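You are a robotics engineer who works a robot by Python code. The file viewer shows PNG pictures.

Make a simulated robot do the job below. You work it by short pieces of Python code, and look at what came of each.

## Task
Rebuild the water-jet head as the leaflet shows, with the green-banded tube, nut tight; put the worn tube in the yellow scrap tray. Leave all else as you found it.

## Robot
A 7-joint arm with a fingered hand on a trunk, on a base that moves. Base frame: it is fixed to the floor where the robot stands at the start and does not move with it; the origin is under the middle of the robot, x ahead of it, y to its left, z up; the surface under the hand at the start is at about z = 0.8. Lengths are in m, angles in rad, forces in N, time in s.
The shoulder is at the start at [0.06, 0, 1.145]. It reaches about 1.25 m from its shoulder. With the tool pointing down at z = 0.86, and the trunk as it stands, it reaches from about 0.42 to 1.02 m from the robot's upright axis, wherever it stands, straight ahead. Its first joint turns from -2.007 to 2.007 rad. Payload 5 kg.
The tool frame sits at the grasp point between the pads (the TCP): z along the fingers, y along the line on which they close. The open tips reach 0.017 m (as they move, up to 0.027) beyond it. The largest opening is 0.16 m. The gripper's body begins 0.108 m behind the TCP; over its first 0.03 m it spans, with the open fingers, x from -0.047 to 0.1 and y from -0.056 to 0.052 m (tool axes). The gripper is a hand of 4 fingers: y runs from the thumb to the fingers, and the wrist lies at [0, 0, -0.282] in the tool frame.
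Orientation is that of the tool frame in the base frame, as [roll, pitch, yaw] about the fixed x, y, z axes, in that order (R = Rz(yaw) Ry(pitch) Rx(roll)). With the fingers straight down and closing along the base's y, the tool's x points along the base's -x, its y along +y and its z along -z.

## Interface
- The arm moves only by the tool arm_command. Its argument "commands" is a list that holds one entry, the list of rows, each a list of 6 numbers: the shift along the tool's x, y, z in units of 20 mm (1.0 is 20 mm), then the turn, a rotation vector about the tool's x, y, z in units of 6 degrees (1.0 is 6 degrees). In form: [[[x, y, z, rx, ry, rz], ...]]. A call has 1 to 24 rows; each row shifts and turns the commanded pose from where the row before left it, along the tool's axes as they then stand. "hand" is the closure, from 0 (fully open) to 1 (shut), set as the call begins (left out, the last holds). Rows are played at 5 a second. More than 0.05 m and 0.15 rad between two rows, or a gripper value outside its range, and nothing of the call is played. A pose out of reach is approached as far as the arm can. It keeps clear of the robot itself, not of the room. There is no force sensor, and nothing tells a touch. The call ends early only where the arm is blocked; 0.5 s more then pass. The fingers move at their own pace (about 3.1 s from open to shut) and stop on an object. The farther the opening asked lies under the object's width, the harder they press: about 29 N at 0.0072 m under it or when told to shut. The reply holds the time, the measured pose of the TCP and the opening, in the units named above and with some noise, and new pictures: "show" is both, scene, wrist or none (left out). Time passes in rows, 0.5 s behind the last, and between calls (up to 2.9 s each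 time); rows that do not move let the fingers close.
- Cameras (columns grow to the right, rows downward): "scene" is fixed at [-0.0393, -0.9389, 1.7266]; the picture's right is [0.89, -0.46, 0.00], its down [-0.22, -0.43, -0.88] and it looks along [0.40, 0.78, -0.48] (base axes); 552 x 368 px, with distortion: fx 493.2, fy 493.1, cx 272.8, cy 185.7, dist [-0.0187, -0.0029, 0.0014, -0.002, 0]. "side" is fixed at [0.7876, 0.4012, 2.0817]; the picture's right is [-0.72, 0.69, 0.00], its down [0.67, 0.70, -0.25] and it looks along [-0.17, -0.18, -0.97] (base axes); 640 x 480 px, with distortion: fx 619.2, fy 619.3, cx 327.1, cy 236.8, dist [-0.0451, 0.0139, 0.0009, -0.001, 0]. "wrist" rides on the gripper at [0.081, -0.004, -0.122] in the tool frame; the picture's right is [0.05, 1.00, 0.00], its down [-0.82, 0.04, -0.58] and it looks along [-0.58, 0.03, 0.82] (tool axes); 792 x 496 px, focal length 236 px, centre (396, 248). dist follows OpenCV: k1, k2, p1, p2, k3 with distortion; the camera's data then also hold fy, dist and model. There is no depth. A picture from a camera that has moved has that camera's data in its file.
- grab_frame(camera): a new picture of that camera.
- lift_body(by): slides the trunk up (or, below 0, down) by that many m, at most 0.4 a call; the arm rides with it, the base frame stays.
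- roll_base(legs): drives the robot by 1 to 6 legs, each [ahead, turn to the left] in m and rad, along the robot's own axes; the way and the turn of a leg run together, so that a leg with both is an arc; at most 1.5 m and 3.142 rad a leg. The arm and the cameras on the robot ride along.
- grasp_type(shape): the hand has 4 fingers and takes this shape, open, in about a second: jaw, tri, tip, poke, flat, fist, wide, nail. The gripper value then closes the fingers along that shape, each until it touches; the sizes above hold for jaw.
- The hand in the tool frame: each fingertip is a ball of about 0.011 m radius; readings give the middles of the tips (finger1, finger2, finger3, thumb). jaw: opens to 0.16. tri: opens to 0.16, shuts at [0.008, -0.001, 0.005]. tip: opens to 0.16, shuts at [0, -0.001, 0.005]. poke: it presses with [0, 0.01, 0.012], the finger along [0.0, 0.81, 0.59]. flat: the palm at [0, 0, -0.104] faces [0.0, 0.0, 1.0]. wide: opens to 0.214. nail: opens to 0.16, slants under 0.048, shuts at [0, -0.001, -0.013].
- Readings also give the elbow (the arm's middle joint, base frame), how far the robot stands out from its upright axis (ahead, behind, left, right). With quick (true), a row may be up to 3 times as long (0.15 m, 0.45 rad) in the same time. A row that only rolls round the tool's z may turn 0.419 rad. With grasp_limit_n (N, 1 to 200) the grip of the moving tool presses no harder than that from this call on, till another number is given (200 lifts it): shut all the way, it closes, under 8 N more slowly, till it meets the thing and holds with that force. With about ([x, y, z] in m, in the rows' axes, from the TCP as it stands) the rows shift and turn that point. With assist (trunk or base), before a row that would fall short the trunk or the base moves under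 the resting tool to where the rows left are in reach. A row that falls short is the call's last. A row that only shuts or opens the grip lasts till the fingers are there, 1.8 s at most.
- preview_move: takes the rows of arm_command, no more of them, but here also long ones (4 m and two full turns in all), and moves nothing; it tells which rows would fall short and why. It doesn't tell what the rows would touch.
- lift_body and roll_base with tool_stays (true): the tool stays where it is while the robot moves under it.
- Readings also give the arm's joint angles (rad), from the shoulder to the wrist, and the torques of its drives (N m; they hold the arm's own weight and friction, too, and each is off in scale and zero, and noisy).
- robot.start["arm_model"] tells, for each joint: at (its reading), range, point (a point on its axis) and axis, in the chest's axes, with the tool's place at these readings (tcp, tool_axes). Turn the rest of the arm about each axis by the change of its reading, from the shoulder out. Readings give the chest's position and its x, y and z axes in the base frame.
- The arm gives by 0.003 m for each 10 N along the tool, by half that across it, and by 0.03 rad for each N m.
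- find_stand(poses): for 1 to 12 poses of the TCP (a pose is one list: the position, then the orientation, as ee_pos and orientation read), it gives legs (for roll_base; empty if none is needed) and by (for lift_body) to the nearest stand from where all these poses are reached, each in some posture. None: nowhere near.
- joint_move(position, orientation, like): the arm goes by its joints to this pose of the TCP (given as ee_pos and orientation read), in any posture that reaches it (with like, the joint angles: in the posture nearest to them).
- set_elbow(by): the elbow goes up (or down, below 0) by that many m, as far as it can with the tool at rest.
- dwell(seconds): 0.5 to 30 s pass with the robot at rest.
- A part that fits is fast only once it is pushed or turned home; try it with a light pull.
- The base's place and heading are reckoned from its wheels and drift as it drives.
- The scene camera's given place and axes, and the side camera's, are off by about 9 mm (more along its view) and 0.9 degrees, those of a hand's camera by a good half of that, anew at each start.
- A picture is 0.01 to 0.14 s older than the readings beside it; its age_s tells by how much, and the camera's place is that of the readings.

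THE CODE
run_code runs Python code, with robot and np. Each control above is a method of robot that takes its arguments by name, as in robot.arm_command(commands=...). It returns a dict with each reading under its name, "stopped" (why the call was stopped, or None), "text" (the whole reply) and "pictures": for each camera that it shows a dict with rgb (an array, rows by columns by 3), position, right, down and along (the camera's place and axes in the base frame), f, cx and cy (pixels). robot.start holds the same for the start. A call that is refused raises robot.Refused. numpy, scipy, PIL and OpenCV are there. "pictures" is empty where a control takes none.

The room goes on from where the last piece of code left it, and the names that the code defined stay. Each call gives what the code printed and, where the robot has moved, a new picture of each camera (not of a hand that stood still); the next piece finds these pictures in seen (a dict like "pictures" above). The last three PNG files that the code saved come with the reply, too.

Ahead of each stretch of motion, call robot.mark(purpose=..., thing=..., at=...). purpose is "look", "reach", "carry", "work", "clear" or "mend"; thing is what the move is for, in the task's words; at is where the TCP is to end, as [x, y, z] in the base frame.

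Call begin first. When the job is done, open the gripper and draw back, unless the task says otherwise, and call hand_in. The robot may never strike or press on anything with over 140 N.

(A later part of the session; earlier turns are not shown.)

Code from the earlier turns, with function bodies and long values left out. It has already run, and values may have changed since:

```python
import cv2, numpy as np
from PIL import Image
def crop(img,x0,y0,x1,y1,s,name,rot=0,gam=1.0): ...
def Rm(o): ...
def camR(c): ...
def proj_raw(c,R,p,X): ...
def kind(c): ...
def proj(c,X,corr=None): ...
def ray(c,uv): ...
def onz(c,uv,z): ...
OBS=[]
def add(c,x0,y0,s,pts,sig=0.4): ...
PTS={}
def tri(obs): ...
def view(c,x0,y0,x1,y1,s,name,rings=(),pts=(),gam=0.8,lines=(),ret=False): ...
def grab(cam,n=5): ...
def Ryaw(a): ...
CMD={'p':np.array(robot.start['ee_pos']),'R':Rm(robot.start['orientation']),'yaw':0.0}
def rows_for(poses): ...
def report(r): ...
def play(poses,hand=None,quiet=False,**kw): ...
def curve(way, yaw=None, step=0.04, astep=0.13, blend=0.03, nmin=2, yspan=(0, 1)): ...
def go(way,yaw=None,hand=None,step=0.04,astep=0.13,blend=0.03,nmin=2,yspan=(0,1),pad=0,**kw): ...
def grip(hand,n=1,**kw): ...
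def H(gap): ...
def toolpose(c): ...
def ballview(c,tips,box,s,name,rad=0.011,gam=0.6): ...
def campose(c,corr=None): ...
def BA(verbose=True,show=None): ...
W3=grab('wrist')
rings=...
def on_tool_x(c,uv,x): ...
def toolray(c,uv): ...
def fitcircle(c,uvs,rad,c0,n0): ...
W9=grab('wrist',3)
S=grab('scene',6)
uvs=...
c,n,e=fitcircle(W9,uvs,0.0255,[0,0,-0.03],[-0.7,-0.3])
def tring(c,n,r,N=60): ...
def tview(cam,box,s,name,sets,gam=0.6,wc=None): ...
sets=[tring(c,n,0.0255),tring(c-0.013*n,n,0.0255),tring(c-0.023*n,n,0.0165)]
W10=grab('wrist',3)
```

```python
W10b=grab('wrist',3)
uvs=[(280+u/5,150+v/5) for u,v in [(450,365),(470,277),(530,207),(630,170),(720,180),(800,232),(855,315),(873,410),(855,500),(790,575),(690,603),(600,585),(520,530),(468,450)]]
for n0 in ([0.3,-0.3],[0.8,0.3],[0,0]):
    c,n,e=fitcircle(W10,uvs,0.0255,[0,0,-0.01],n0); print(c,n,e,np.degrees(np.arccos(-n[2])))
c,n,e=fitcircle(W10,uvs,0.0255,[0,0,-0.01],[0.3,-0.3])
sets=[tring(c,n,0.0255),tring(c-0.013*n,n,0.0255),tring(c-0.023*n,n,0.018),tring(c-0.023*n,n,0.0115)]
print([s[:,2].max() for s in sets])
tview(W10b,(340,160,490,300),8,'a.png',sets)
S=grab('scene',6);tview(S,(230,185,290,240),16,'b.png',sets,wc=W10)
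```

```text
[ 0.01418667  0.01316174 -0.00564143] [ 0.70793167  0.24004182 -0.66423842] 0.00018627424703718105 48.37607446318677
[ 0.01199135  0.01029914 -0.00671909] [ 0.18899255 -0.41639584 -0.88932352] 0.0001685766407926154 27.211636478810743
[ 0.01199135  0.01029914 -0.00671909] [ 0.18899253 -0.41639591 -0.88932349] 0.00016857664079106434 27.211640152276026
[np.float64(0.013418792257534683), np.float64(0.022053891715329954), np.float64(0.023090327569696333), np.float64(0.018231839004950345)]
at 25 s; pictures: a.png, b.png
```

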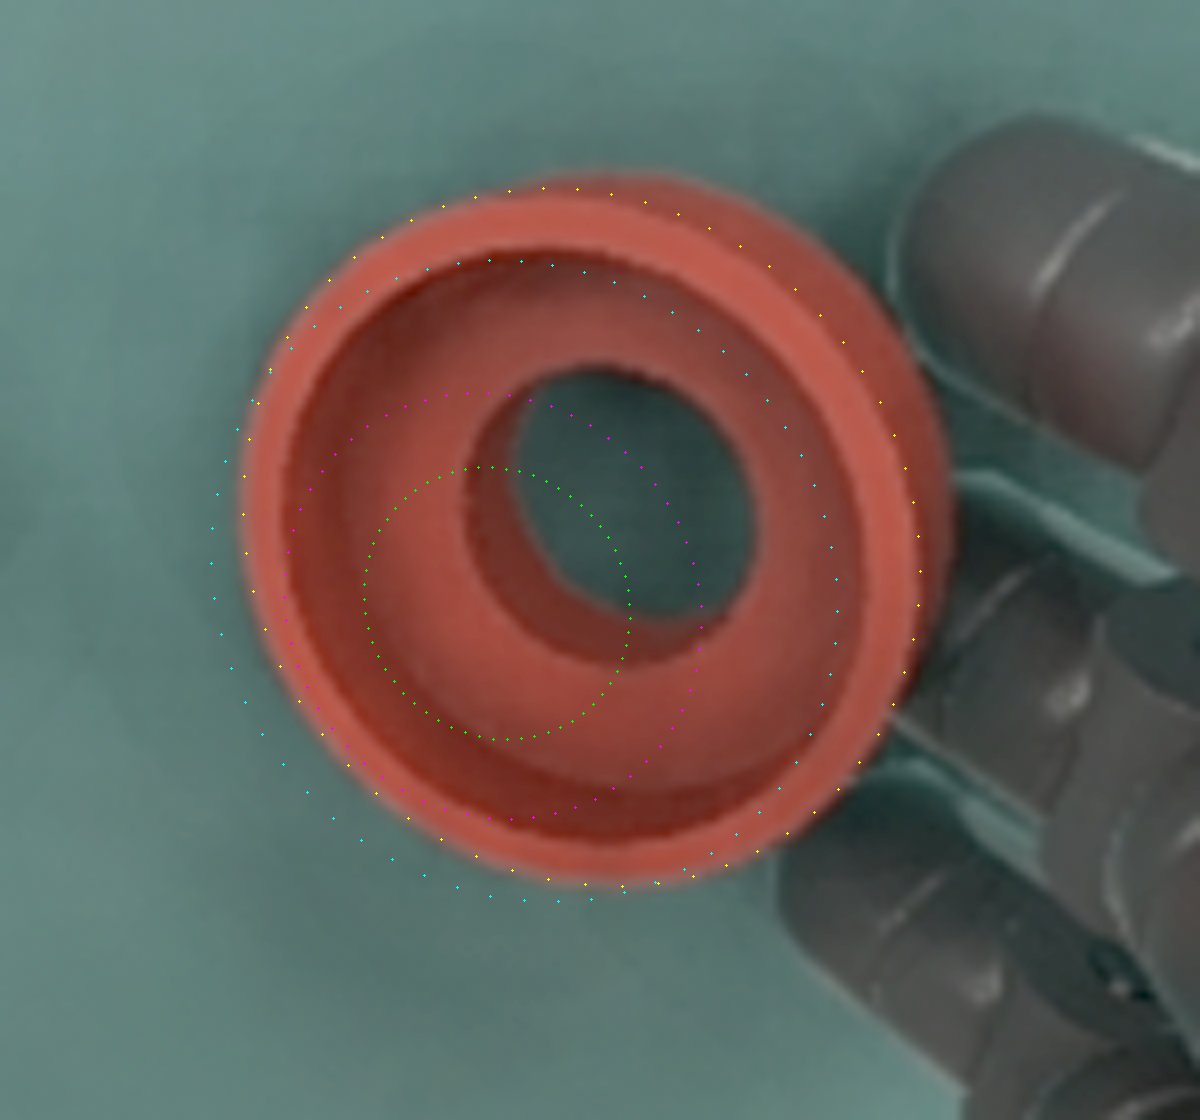

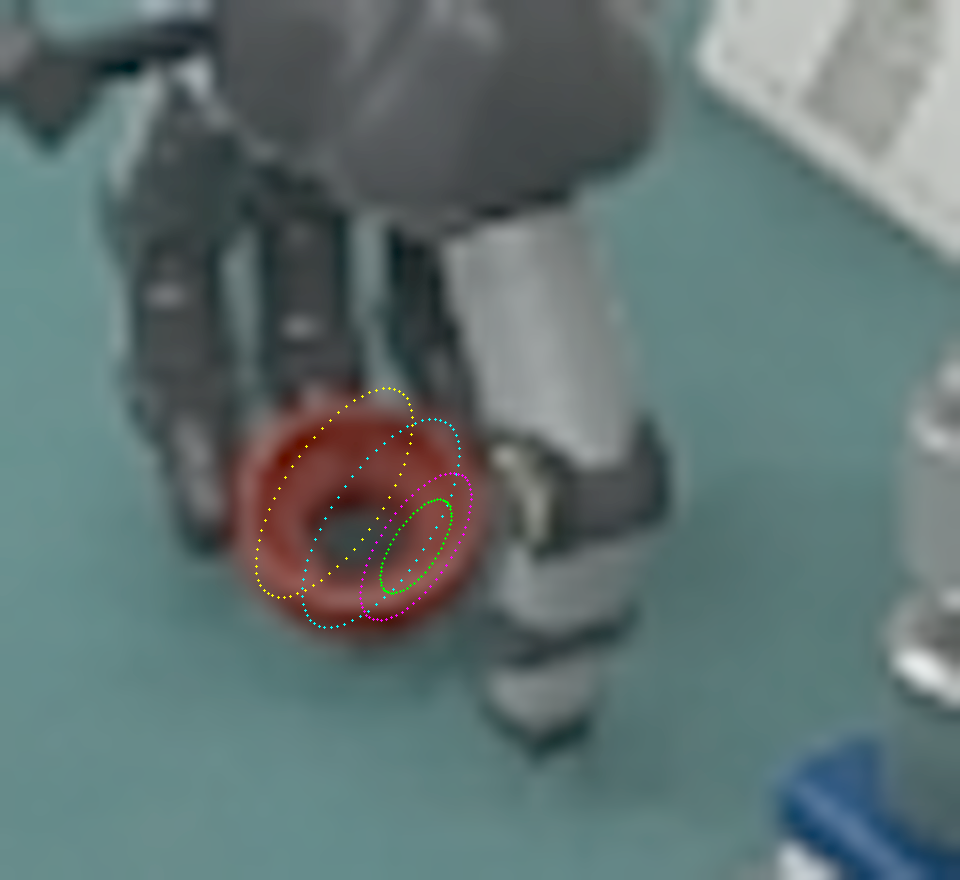

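```python
robot.mark(purpose='clear',thing='red splash guard',at=[0.55,0.352,0.87])
r=go([[0.55,0.353,0.8215],[0.55,0.353,0.875]],step=0.015,blend=0.008)
W11=grab('wrist',3)
view(W11,330,130,470,270,7,'a.png',gam=0.7)
poses,y1=curve([[0.553,0.34,1.03],[0.5845,0.152,1.03],[0.5845,0.152,1.0]],yaw=-3.8,step=0.04,astep=0.28,blend=0.10)
print(len(poses)); print(np.round([p for p,_ in poses],3))
print(robot.preview_move(commands=[rows_for(poses)])['text'])
```

```text
t 26.6 stop None pos [0.5508 0.3542 0.8754] err mm [0.8 1.2 0.4] rot err [-0.0004 -0.001   0.0006] gap 0.0744
   tips [[0.0305, 0.0478, 0.0069], [0.0001, 0.0486, 0.0067], [-0.0302, 0.0485, 0.0055], [0.0, -0.0506, 0.0041]]
   q [-0.382, 0.642, 0.305, 1.967, -0.337, 0.579, -0.656] tau [0.57, -36.15, 5.79, -11.16, 0.27, -0.13, -0.07]
16
[[0.55  0.352 0.882]
 [0.55  0.351 0.899]
 [0.551 0.349 0.923]
 [0.551 0.346 0.946]
 [0.553 0.341 0.969]
 [0.554 0.331 0.99 ]
 [0.557 0.316 1.007]
 [0.56  0.297 1.02 ]
 [0.564 0.275 1.027]
 [0.568 0.252 1.03 ]
 [0.572 0.229 1.03 ]
 [0.576 0.206 1.028]
 [0.579 0.183 1.025]
 [0.583 0.161 1.017]
 [0.584 0.152 1.006]
 [0.584 0.152 1.   ]]
every row is in reach
fingertips at the last pose, as now bent (base frame): [[0.578, 0.096, 0.993], [0.555, 0.115, 0.993], [0.531, 0.133, 0.994], [0.615, 0.192, 0.996]]
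at 27 s; pictures: scene, wrist, side, a.png
```

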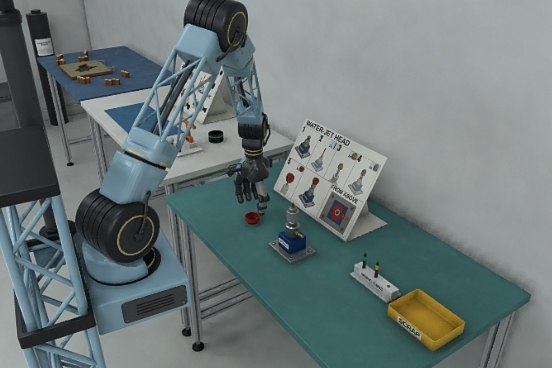

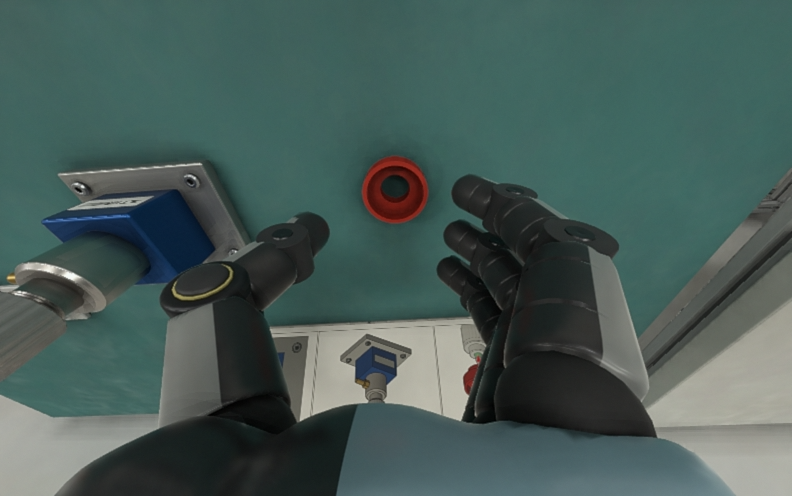

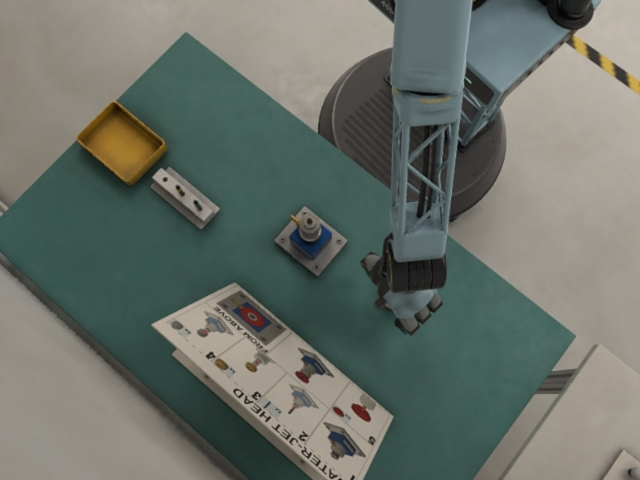

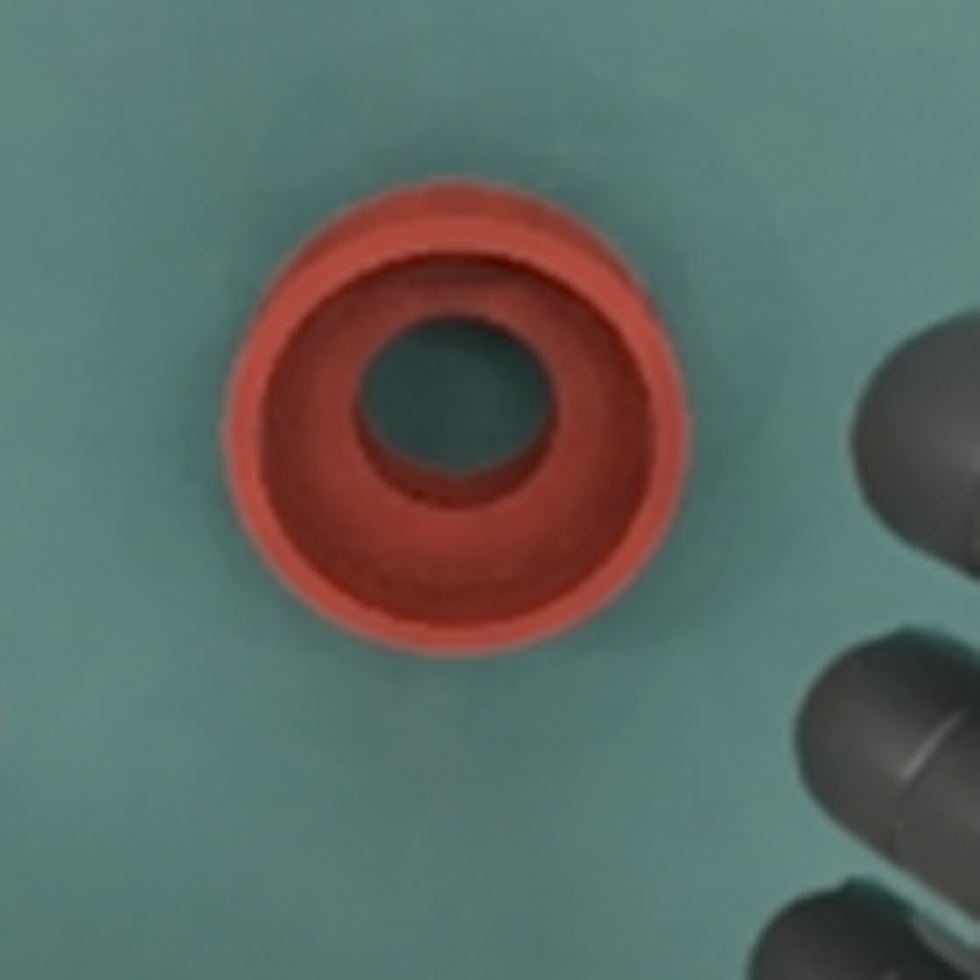

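```python
robot.mark(purpose='reach',thing='nut',at=[0.5845,0.152,0.93])
r=go([[0.553,0.34,1.035],[0.5845,0.152,1.035],[0.5845,0.152,1.005]],yaw=-3.8,step=0.04,astep=0.28,blend=0.10,quick=True)
r=robot.grasp_type(shape='tip'); report(r); print(r['text'])
W12=grab('wrist',4)
view(W12,310,100,480,290,6,'a.png',rings[2:],gam=0.7)
```

```text
t 30.4 stop None pos [0.5833 0.1538 1.0035] err mm [-1.2  1.8 -1.5] rot err [-0.0008  0.0032 -0.0026] gap 0.0745
   tips [[0.0305, 0.0478, 0.0069], [0.0001, 0.0486, 0.0067], [-0.0302, 0.0485, 0.0055], [0.0, -0.0506, 0.0041]]
   q [-0.756, 0.391, -0.56, 2.072, 0.297, 0.759, 2.243] tau [0.41, -28.17, -5.03, -12.28, 0.1, -0.29, -0.05]
t 31.3 stop None pos [0.5833 0.1539 1.0034] err mm [-1.2  1.9 -1.6] rot err [-0.0036  0.0028 -0.0006] gap 0.1601
   tips [[0.0299, 0.1161, -0.0093], [0.0008, 0.09, 0.0069], [-0.0299, 0.1181, -0.0092], [0.0009, -0.0911, 0.0062]]
   q [-0.757, 0.391, -0.56, 2.072, 0.295, 0.759, 2.243] tau [0.71, -27.94, -4.79, -12.96, 0.08, -0.15, -0.06]
t: 31.3
ee_pos: [0.5833, 0.1539, 1.0034]
orientation: [3.137, 0.0, -0.659]
finger_gap: 0.1601
shape: tip
fingertips: [[0.0299, 0.1161, -0.0093], [0.0008, 0.09, 0.0069], [-0.0299, 0.1181, -0.0092], [0.0009, -0.0911, 0.0062]]
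joint angles: [-0.757, 0.391, -0.56, 2.072, 0.295, 0.759, 2.243]
joint torques: [0.71, -27.94, -4.79, -12.96, 0.08, -0.15, -0.06]
elbow: [0.2409, 0.138, 1.5927]
trunk travel left (down, up): [-0.5, 0.49]
robot x, y, heading: [-0.0039, 0.0021, -0.001]
stands out: [0.678, 0.31, 0.35, 0.35]
chest position: [-0.0003, -0.0006, 1.1459]
chest axes: [[1.0, 0.0, -0.0001], [0.0, 1.0, -0.0002], [0.0001, 0.0002, 1.0]]
at 31 s; pictures: scene, wrist, side, a.png
```

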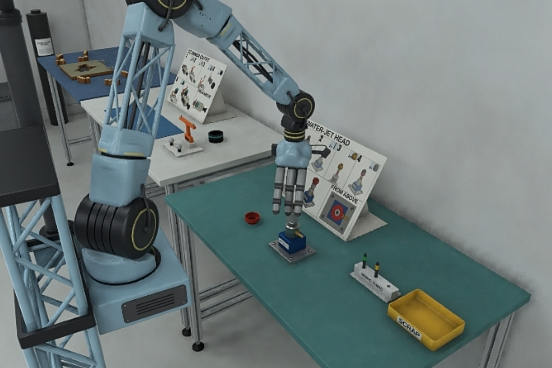

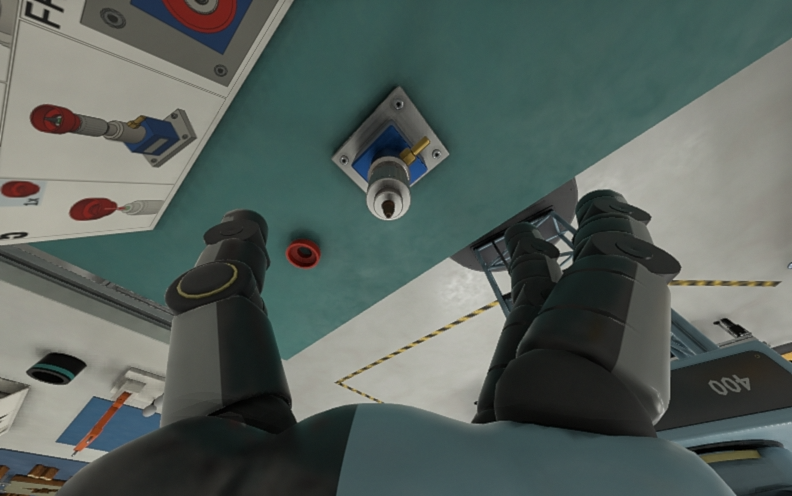

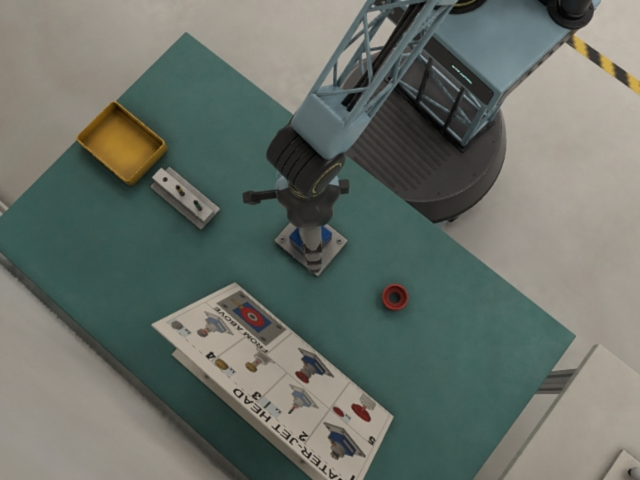

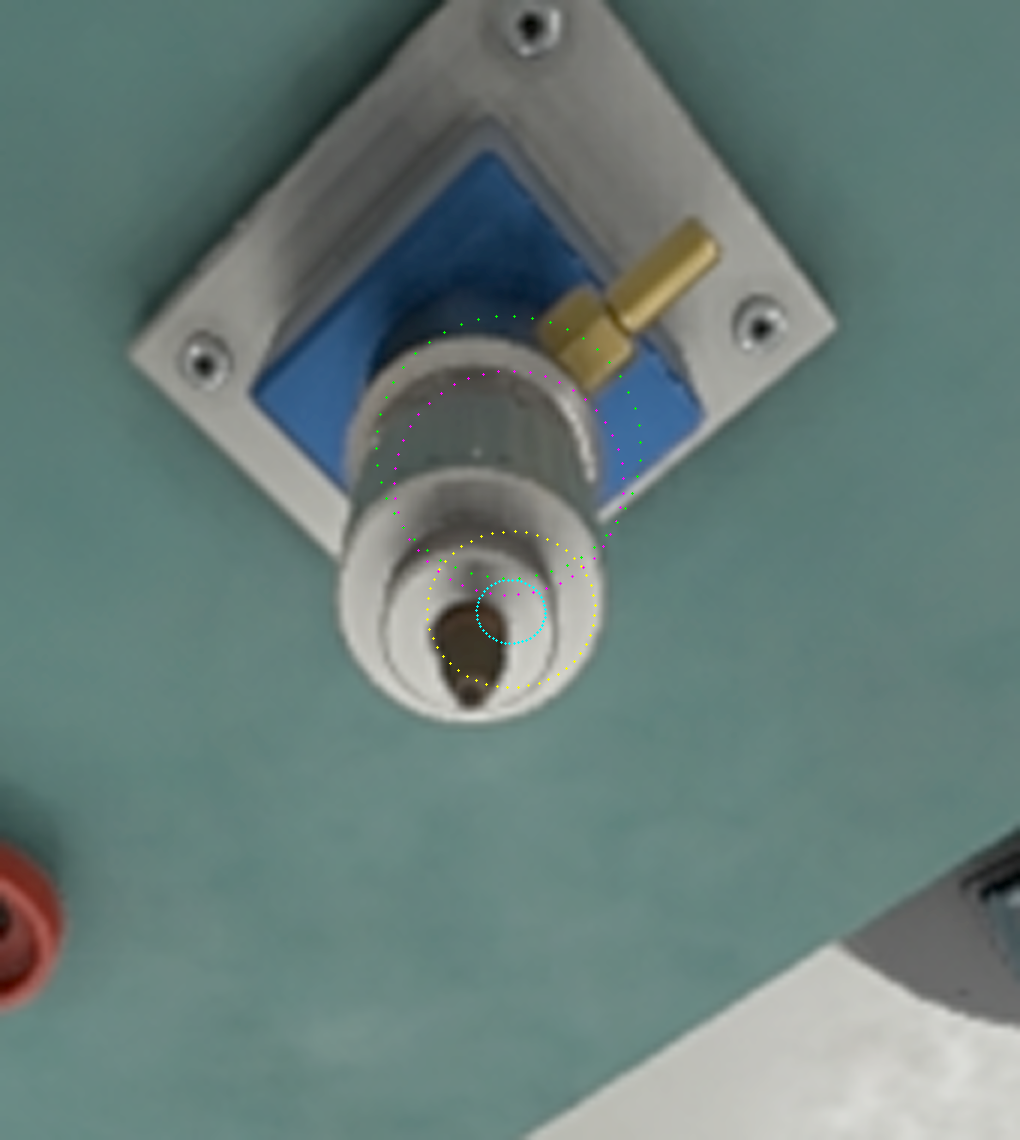

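```python
add(W12,310,100,6,dict(sD=(531,26),sC=(204,364),sA=(762,327),pC=(128,354),pA=(838,324),tip=(470,694)),0.3)
def darkspot(c,uv,rad=3):
    g=c['rgb'].astype(float).mean(2); G=cv2.GaussianBlur(g,(0,0),0.8)
    u,v=int(uv[0]),int(uv[1]); sub=G[v-rad:v+rad+1,u-rad:u+rad+1]
    j,i=np.unravel_index(np.argmin(sub),sub.shape); u+=i-rad; v+=j-rad
    du=0.5*(G[v,u-1]-G[v,u+1])/(G[v,u-1]-2*G[v,u]+G[v,u+1]); dv=0.5*(G[v-1,u]-G[v+1,u])/(G[v-1,u]-2*G[v,u]+G[v+1,u])
    return np.array([u+du+0.5,v+dv+0.5])
def autoscrews(c,names,rad=2,sig=0.3):
    for n in names:
        p=proj(c,PTS[n])[0]; q=darkspot(c,p,rad); print(n,np.round(q,1),np.round(q-p,1)); OBS.append((c,n,q,sig))
BA(show=['sA','sB','sC','sD','tip','gt','b1'])
for c in (W3,W11,W10): print([np.round(proj(c,PTS[n])[0],1) for n in ['sA','sB','sC','sD']])
ax=PTS['tip'][:2]; zt=PTS['tip'][2]
rings=[(*ax,zt-0.016,0.011),(*ax,zt-0.016,0.0045),(*ax,zt-0.026,0.018),(*ax,zt-0.062,0.018),(*ax,zt-0.078,0.022)]
view(W12,340,130,440,230,10,'a.png',rings,gam=0.7)
view(W11,0,140,280,400,4,'b.png',rings,pts=[PTS[n] for n in ['sA','sB','sC','sD','pA','pB']],gam=0.7)
```

```text
cost 28.996433601467874 232
{'wrist': array([-0.0067,  0.0041,  0.0051,  0.0049, -0.    , -0.0009]), 'scene': array([-0.0003, -0.006 , -0.0016, -0.0007,  0.0011, -0.0051]), 'side': array([-0.0062,  0.0083, -0.0058, -0.0008, -0.0041,  0.0194])}
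dp [[-0.0, 0.3, -0.5], [0.3, -0.3, 0.5], [0.2, -0.0, 0.5], [-0.5, 0.1, -0.4], [0.0, -0.0, -0.0]]
sA [0.5535 0.103  0.8127] [0.5 0.5 3.8] [[0.2, 0.1], [0.1, 0.8], [-0.0, -0.0], [-0.2, -0.2], [0.1, 0.2], [-0.0, 0.0]]
sB [0.5422 0.1958 0.8126] [0.4 0.4 3.8] [[-0.2, 0.1], [0.1, -0.4], [0.2, -0.2], [-0.0, -0.1], [0.2, 0.0], [-0.1, 0.1]]
sC [0.6154 0.2047 0.8127] [0.4 0.4 3.8] [[0.1, 0.2], [0.2, 0.5], [-0.1, -0.0], [-0.0, 0.1], [0.3, 0.1]]
sD [0.6266 0.1117 0.8127] [0.5 0.4 3.8] [[0.0, -0.7], [0.2, 0.2], [0.2, -0.1], [0.1, 0.2], [0.0, -0.4], [0.3, -0.3]]
tip [0.5846 0.1536 0.9703] [0.4 0.3 3.5] [[-0.3, -0.1], [0.4, 0.3], [-0.2, -0.7], [0.2, -0.0], [0.1, -0.0], [0.1, -0.0], [-0.0, -0.1]]
gt [ 0.7091 -0.0512  0.8792] [1.2 1.4 3.8] [[-0.1, 0.4], [-0.1, 0.2], [0.2, -0.0]]
b1 [ 0.6947 -0.178   0.8025] [1.4 1.8 4. ] [[0.0, -0.3], [-0.1, -0.2], [-0.1, 0.1], [-0.1, 0.1]]
[array([345.7, 134.7]), array([433.2, 127.7]), array([432. , 193.6]), array([357. , 198.8])]
[array([ 77.6, 190.3]), array([189.3, 181.9]), array([233.1, 255.3]), array([141.3, 261. ])]
[array([ 19.4, 223.5]), array([161.5, 213.5]), array([221. , 296.1]), array([109.6, 302.2])]
at 31 s; pictures: a.png, b.png
```

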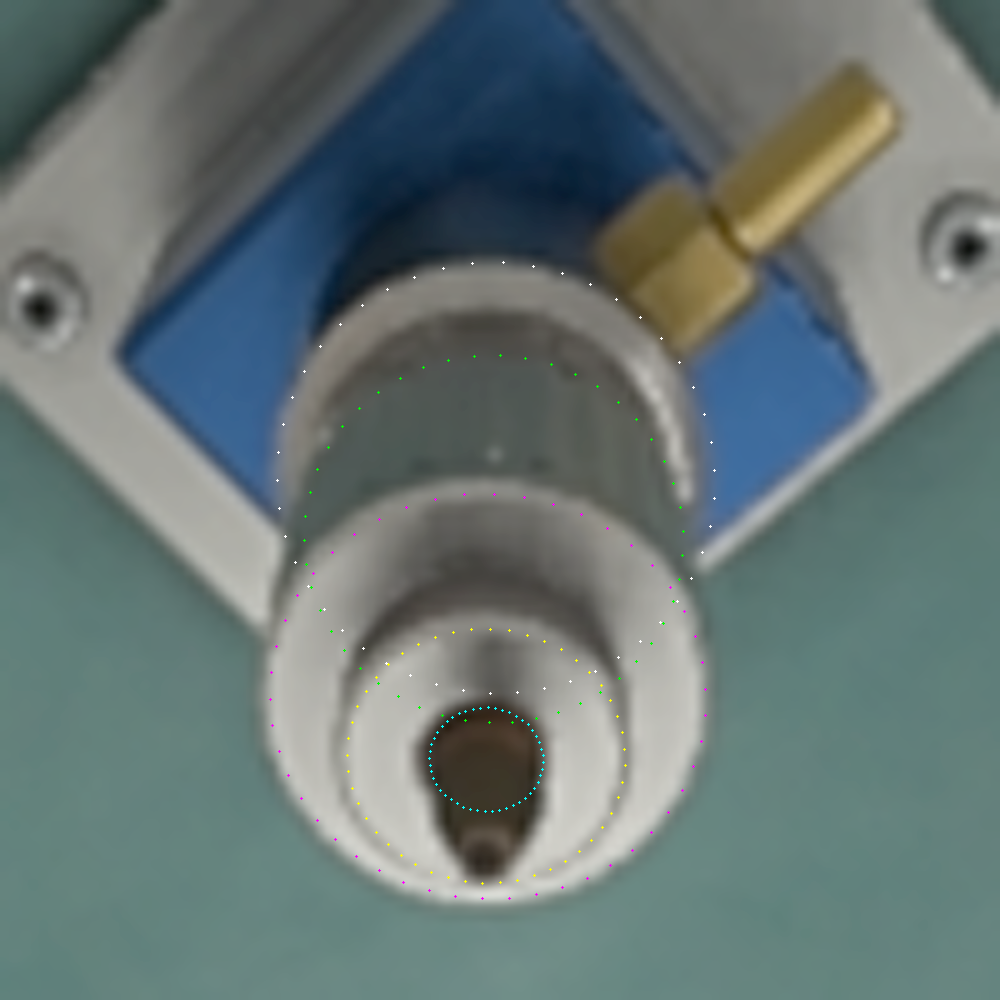

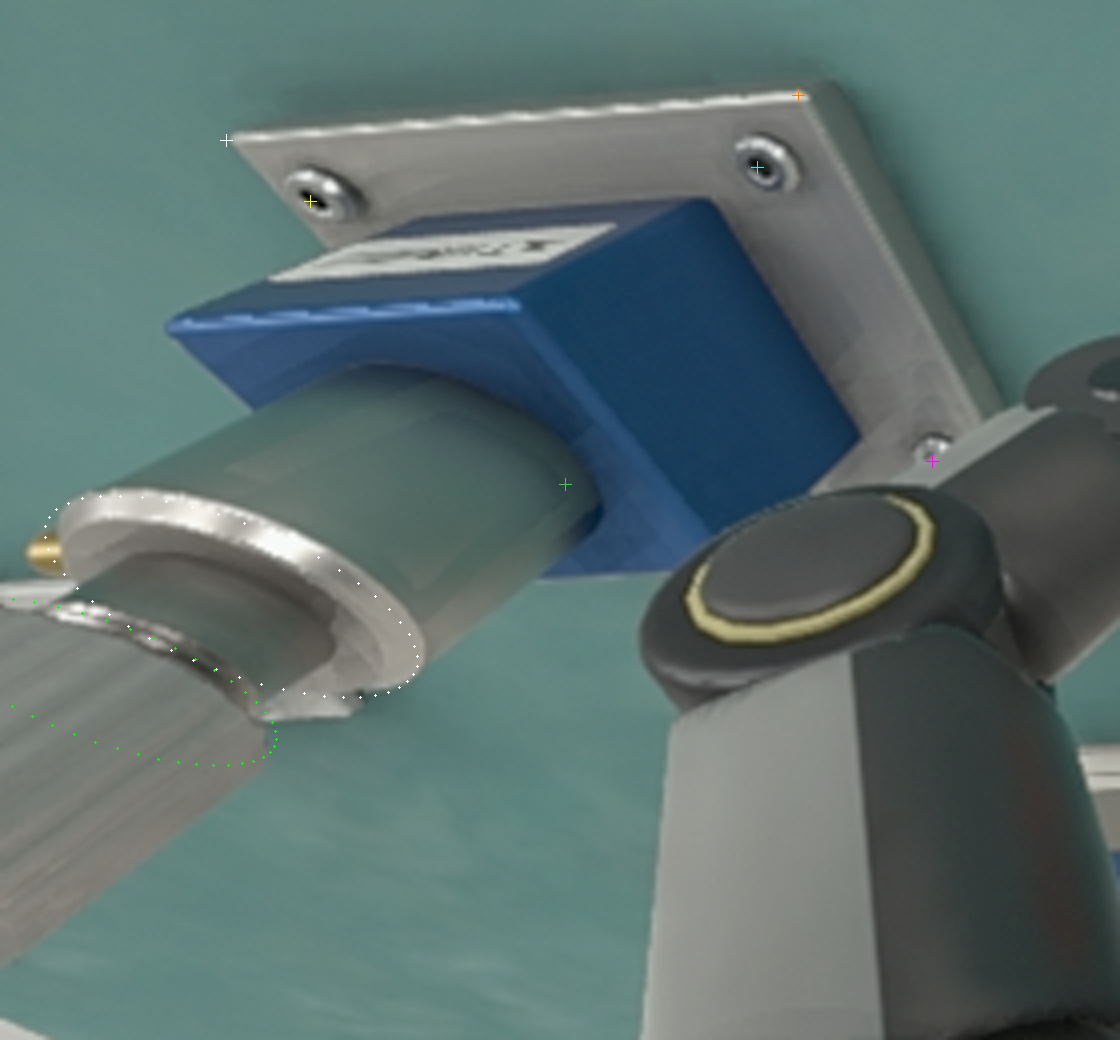

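```python
autoscrews(W11,['sA','sB'],3,0.4); autoscrews(W10,['sA','sB'],4,0.5); autoscrews(W3,['sA','sB','sD'])
BA(show=['tip','gt'])
AX=PTS['tip'][:2].copy(); print(AX)
r=go([[AX[0]+0.0005,AX[1]-0.0008,0.932]],hand=H(0.046),nmin=9)
r=grip(1.0,1)
W13=grab('wrist',3)
view(W13,310,100,480,290,6,'a.png',rings,gam=0.7)
```

```text
sA [ 78.  189.3] [ 0.4 -1. ]
sB [190.  181.1] [ 0.7 -0.8]
sA [ 17.3 224.6] [-2.1  1.1]
sB [160.5 214.7] [-1.   1.2]
sA [345.4 135.5] [-0.3  0.7]
sB [433.2 128.5] [-0.1  0.8]
sD [356.8 199.4] [-0.2  0.6]
cost 32.20986064090522 255
{'wrist': array([-0.0067,  0.0048,  0.0042,  0.0048, -0.0001, -0.0009]), 'scene': array([-0.0003, -0.0061, -0.0023, -0.0005,  0.001 , -0.0055]), 'side': array([-0.0063,  0.0082, -0.0069, -0.0007, -0.0042,  0.0193])}
dp [[-0.1, 0.2, -0.4], [0.5, -0.3, 0.6], [0.3, -0.0, 0.6], [-0.4, 0.1, -0.3], [0.0, -0.0, -0.0], [0.4, -0.3, 0.6], [-0.3, 0.1, -0.7], [-0.5, 0.2, -0.2]]
tip [0.5847 0.1536 0.9703] [0.4 0.3 3.5] [[-0.3, -0.1], [0.5, 0.4], [-0.2, -0.7], [0.2, -0.0], [0.1, -0.0], [0.1, -0.0], [-0.0, -0.1]]
gt [ 0.7094 -0.0511  0.8792] [1.1 1.2 3.7] [[-0.1, 0.4], [-0.1, 0.2], [0.2, -0.0]]
[0.58467989 0.15358497]
t 33.6 stop None pos [0.5838 0.1526 0.9305] err mm [-1.4 -0.2 -1.5] rot err [-0.0046  0.0048 -0.0006] gap 0.0503
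   tips [[0.03, 0.1245, -0.0151], [-0.0002, 0.0332, 0.0062], [-0.0303, 0.1247, -0.015], [0.0007, -0.0398, 0.0039]]
   q [-0.693, 0.503, -0.489, 2.107, 0.394, 0.625, 2.161] tau [0.63, -31.62, -5.23, -11.04, 0.0, -0.08, -0.01]
t 35.3 stop None pos [0.5838 0.1528 0.93  ] err mm [-1.4  0.  -2. ] rot err [-0.0046  0.0048 -0.0006] gap 0.0334
   tips [[0.0303, 0.1117, -0.0035], [-0.0005, 0.0255, 0.0054], [-0.0294, 0.1109, -0.004], [0.0, -0.0266, 0.0037]]
   q [-0.693, 0.504, -0.487, 2.107, 0.394, 0.623, 2.161] tau [1.19, -31.06, -7.05, -10.68, -0.36, 0.36, 0.02]
at 35 s; pictures: scene, wrist, side, a.png
```

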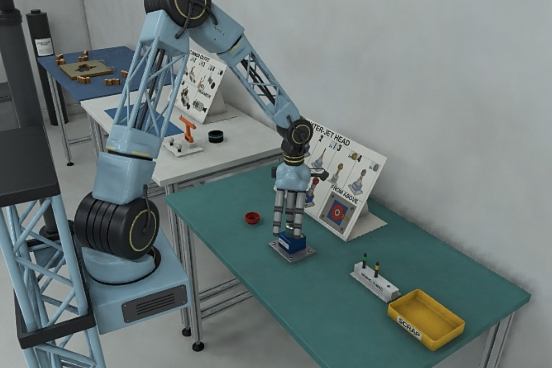

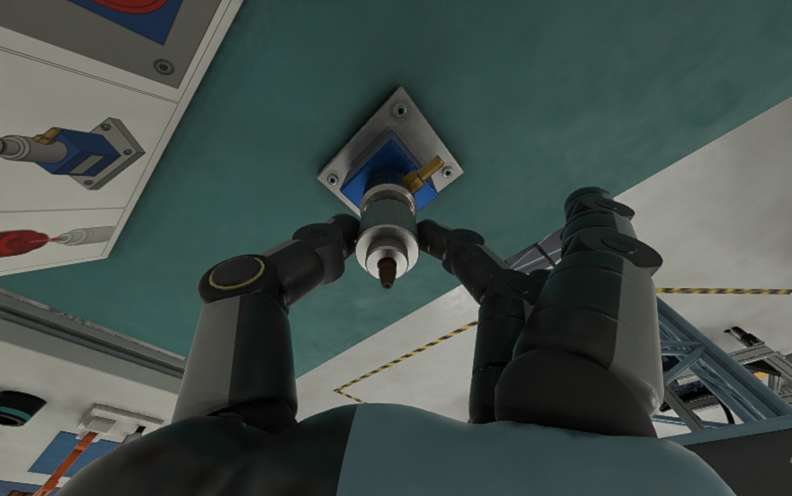

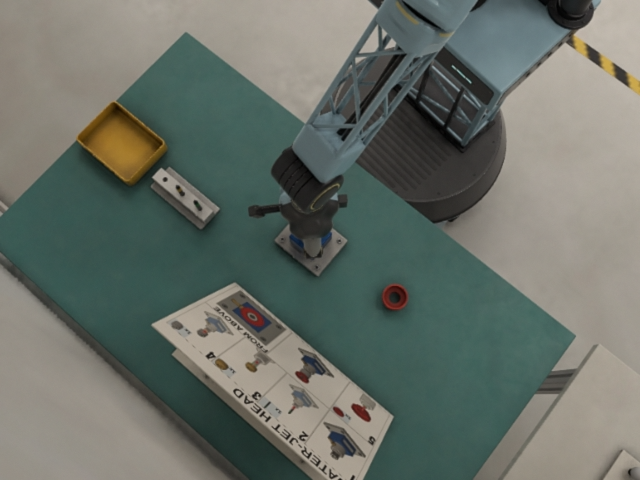

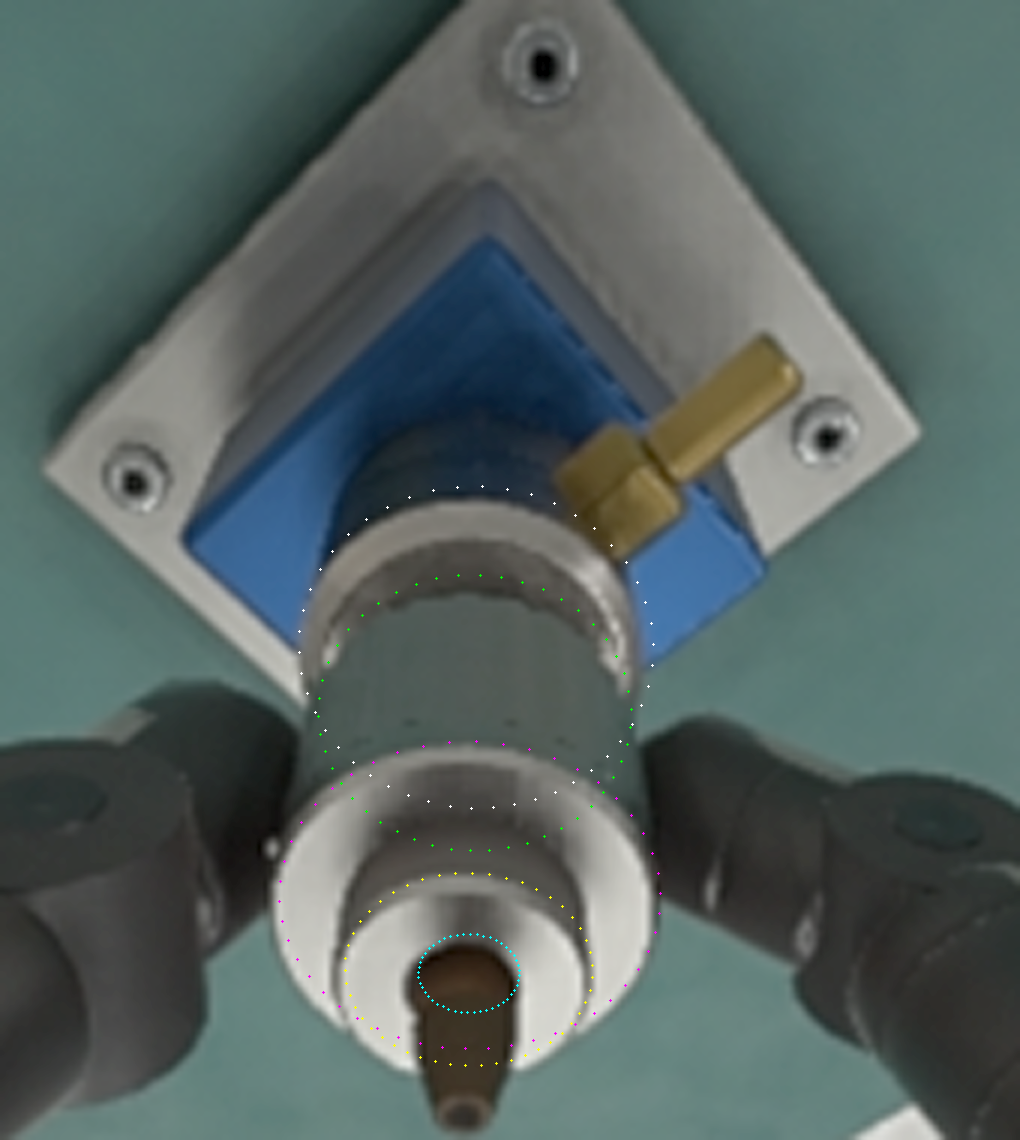

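```python
autoscrews(W13,['sD','sC','sA'],3)
def twist(y1,z1=None,xy=None,astep=0.25,**kw):
    y0=CMD['yaw']; p0=CMD['p'].copy(); p1=p0.copy()
    if z1 is not None: p1[2]=z1
    if xy is not None: p1[:2]=xy
    for n in range(1,99):
        w=np.minimum(np.minimum(np.arange(n)+0.8,n-np.arange(n)-0.4),2.0); u=np.cumsum(w)/w.sum()
        if np.max(np.diff(np.r_[0,u]))*abs(y1-y0)<=astep: break
    poses=[(p0+(p1-p0)*t,Ryaw(y0+(y1-y0)*t)) for t in u]
    if astep>0.149 and np.linalg.norm(p1-p0)>1e-9: kw['quick']=True
    r=play(poses,**kw); CMD['yaw']=y1; return r
robot.mark(purpose='work',thing='nut',at=[0.5847,0.1536,0.934])
r=twist(-3.1,xy=AX+[0.001,-0.0003],astep=0.12)
W14=grab('wrist',3)
view(W14,310,100,480,300,6,'a.png',rings,gam=0.7)
```

```text
sD [400.7 111. ] [-0.4  2.9]
sC [332.4 180.6] [0.1 2.2]
sA [447.9 173.2] [-0.8  2.3]
t 37.2 stop None pos [0.5836 0.1529 0.9303] err mm [-2.1 -0.4 -1.7] rot err [-0.0057  0.0018  0.0034] gap 0.0327
   tips [[0.0301, 0.0937, 0.0045], [-0.0005, 0.0255, 0.0054], [-0.0307, 0.095, 0.0047], [0.0, -0.0266, 0.0037]]
   q [-0.553, 0.475, -0.316, 2.108, 0.248, 0.597, 1.592] tau [1.23, -33.59, -5.01, -13.87, 0.0, -1.29, 0.05]
at 37 s; pictures: scene, wrist, side, a.png
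```

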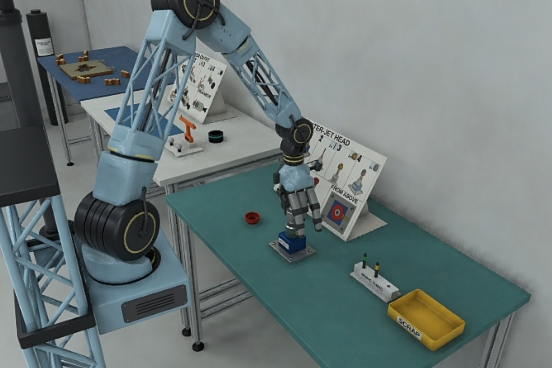

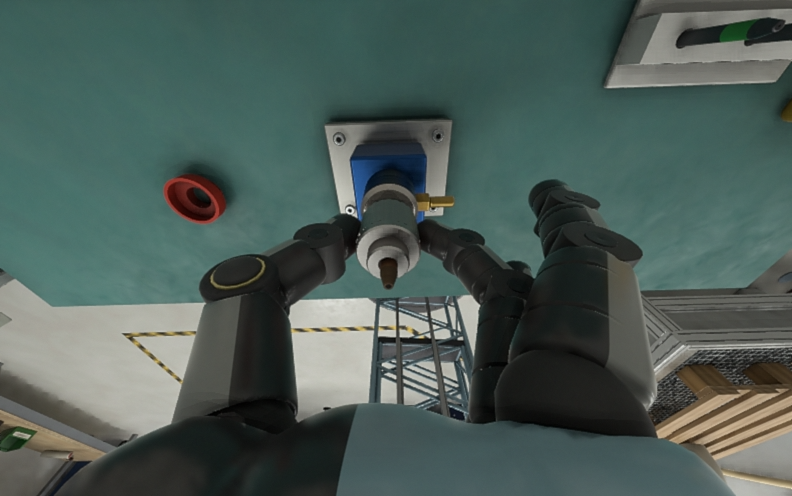

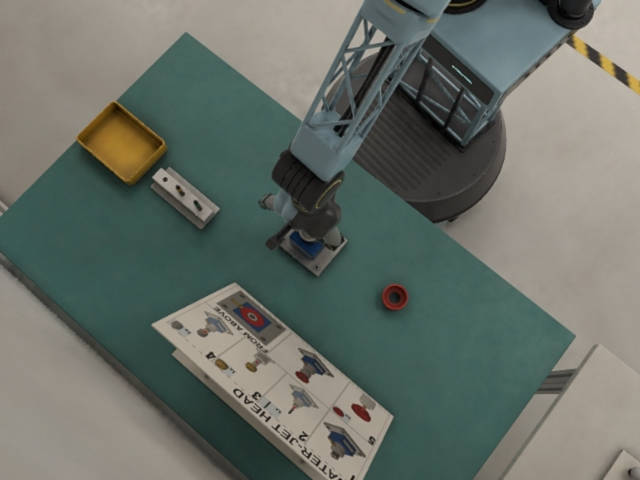

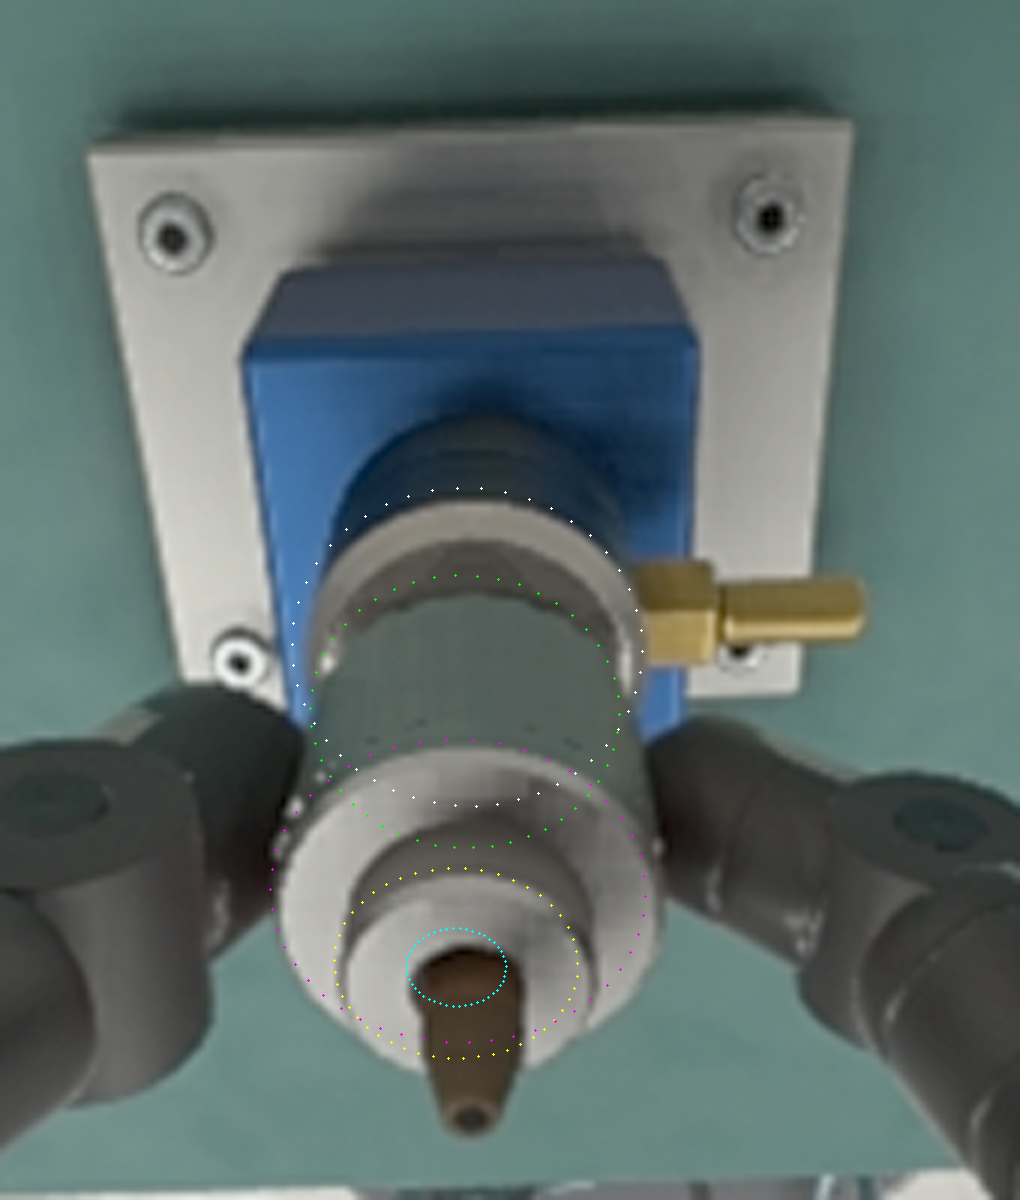

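```python
autoscrews(W14,['sD','sC','sB'],3)
r=twist(1.6,z1=0.935,xy=AX+[0.0005,0],astep=0.28)
print(r['text'])
W15=grab('wrist',3)
view(W15,310,100,480,300,6,'a.png',rings,gam=0.7)
S=grab('scene',6); view(S,260,170,325,270,12,'b.png',rings,gam=0.7)
```

```text
sD [438.4 136.5] [1.1 2.2]
sC [338.8 139.8] [1.2 2.2]
sB [349.9 210.6] [1.2 1.9]
t 41.4 stop None pos [0.5845 0.1546 0.9334] err mm [-0.7  1.  -1.6] rot err [-0.0012  0.0066  0.0056] gap 0.0318
   tips [[0.0301, 0.0937, 0.0045], [-0.0005, 0.0255, 0.0054], [-0.0307, 0.095, 0.0047], [0.0, -0.0266, 0.0037]]
   q [0.394, 0.616, 0.841, 2.103, -0.698, 0.733, -2.271] tau [0.48, -32.57, 14.91, -12.41, 0.32, -0.47, -0.02]
t: 41.4
ee_pos: [0.5845, 0.1546, 0.9334]
orientation: [3.135, -0.001, -1.536]
finger_gap: 0.0318
shape: tip
fingertips: [[0.0301, 0.0937, 0.0045], [-0.0005, 0.0255, 0.0054], [-0.0307, 0.095, 0.0047], [0.0, -0.0266, 0.0037]]
joint angles: [0.394, 0.616, 0.841, 2.103, -0.698, 0.733, -2.271]
joint torques: [0.48, -32.57, 14.91, -12.41, 0.32, -0.47, -0.02]
elbow: [0.3603, -0.0916, 1.5352]
joints allow a turn about the tool's z of: [6.283, -1.047]
trunk travel left (down, up): [-0.5, 0.49]
robot x, y, heading: [-0.0039, 0.0021, -0.001]
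stands out: [0.667, 0.31, 0.35, 0.35]
chest position: [-0.0001, -0.0006, 1.1459]
chest axes: [[1.0, 0.0, -0.0003], [0.0, 1.0, -0.0002], [0.0003, 0.0002, 1.0]]
at 41 s; pictures: scene, wrist, side, a.png, b.png
```

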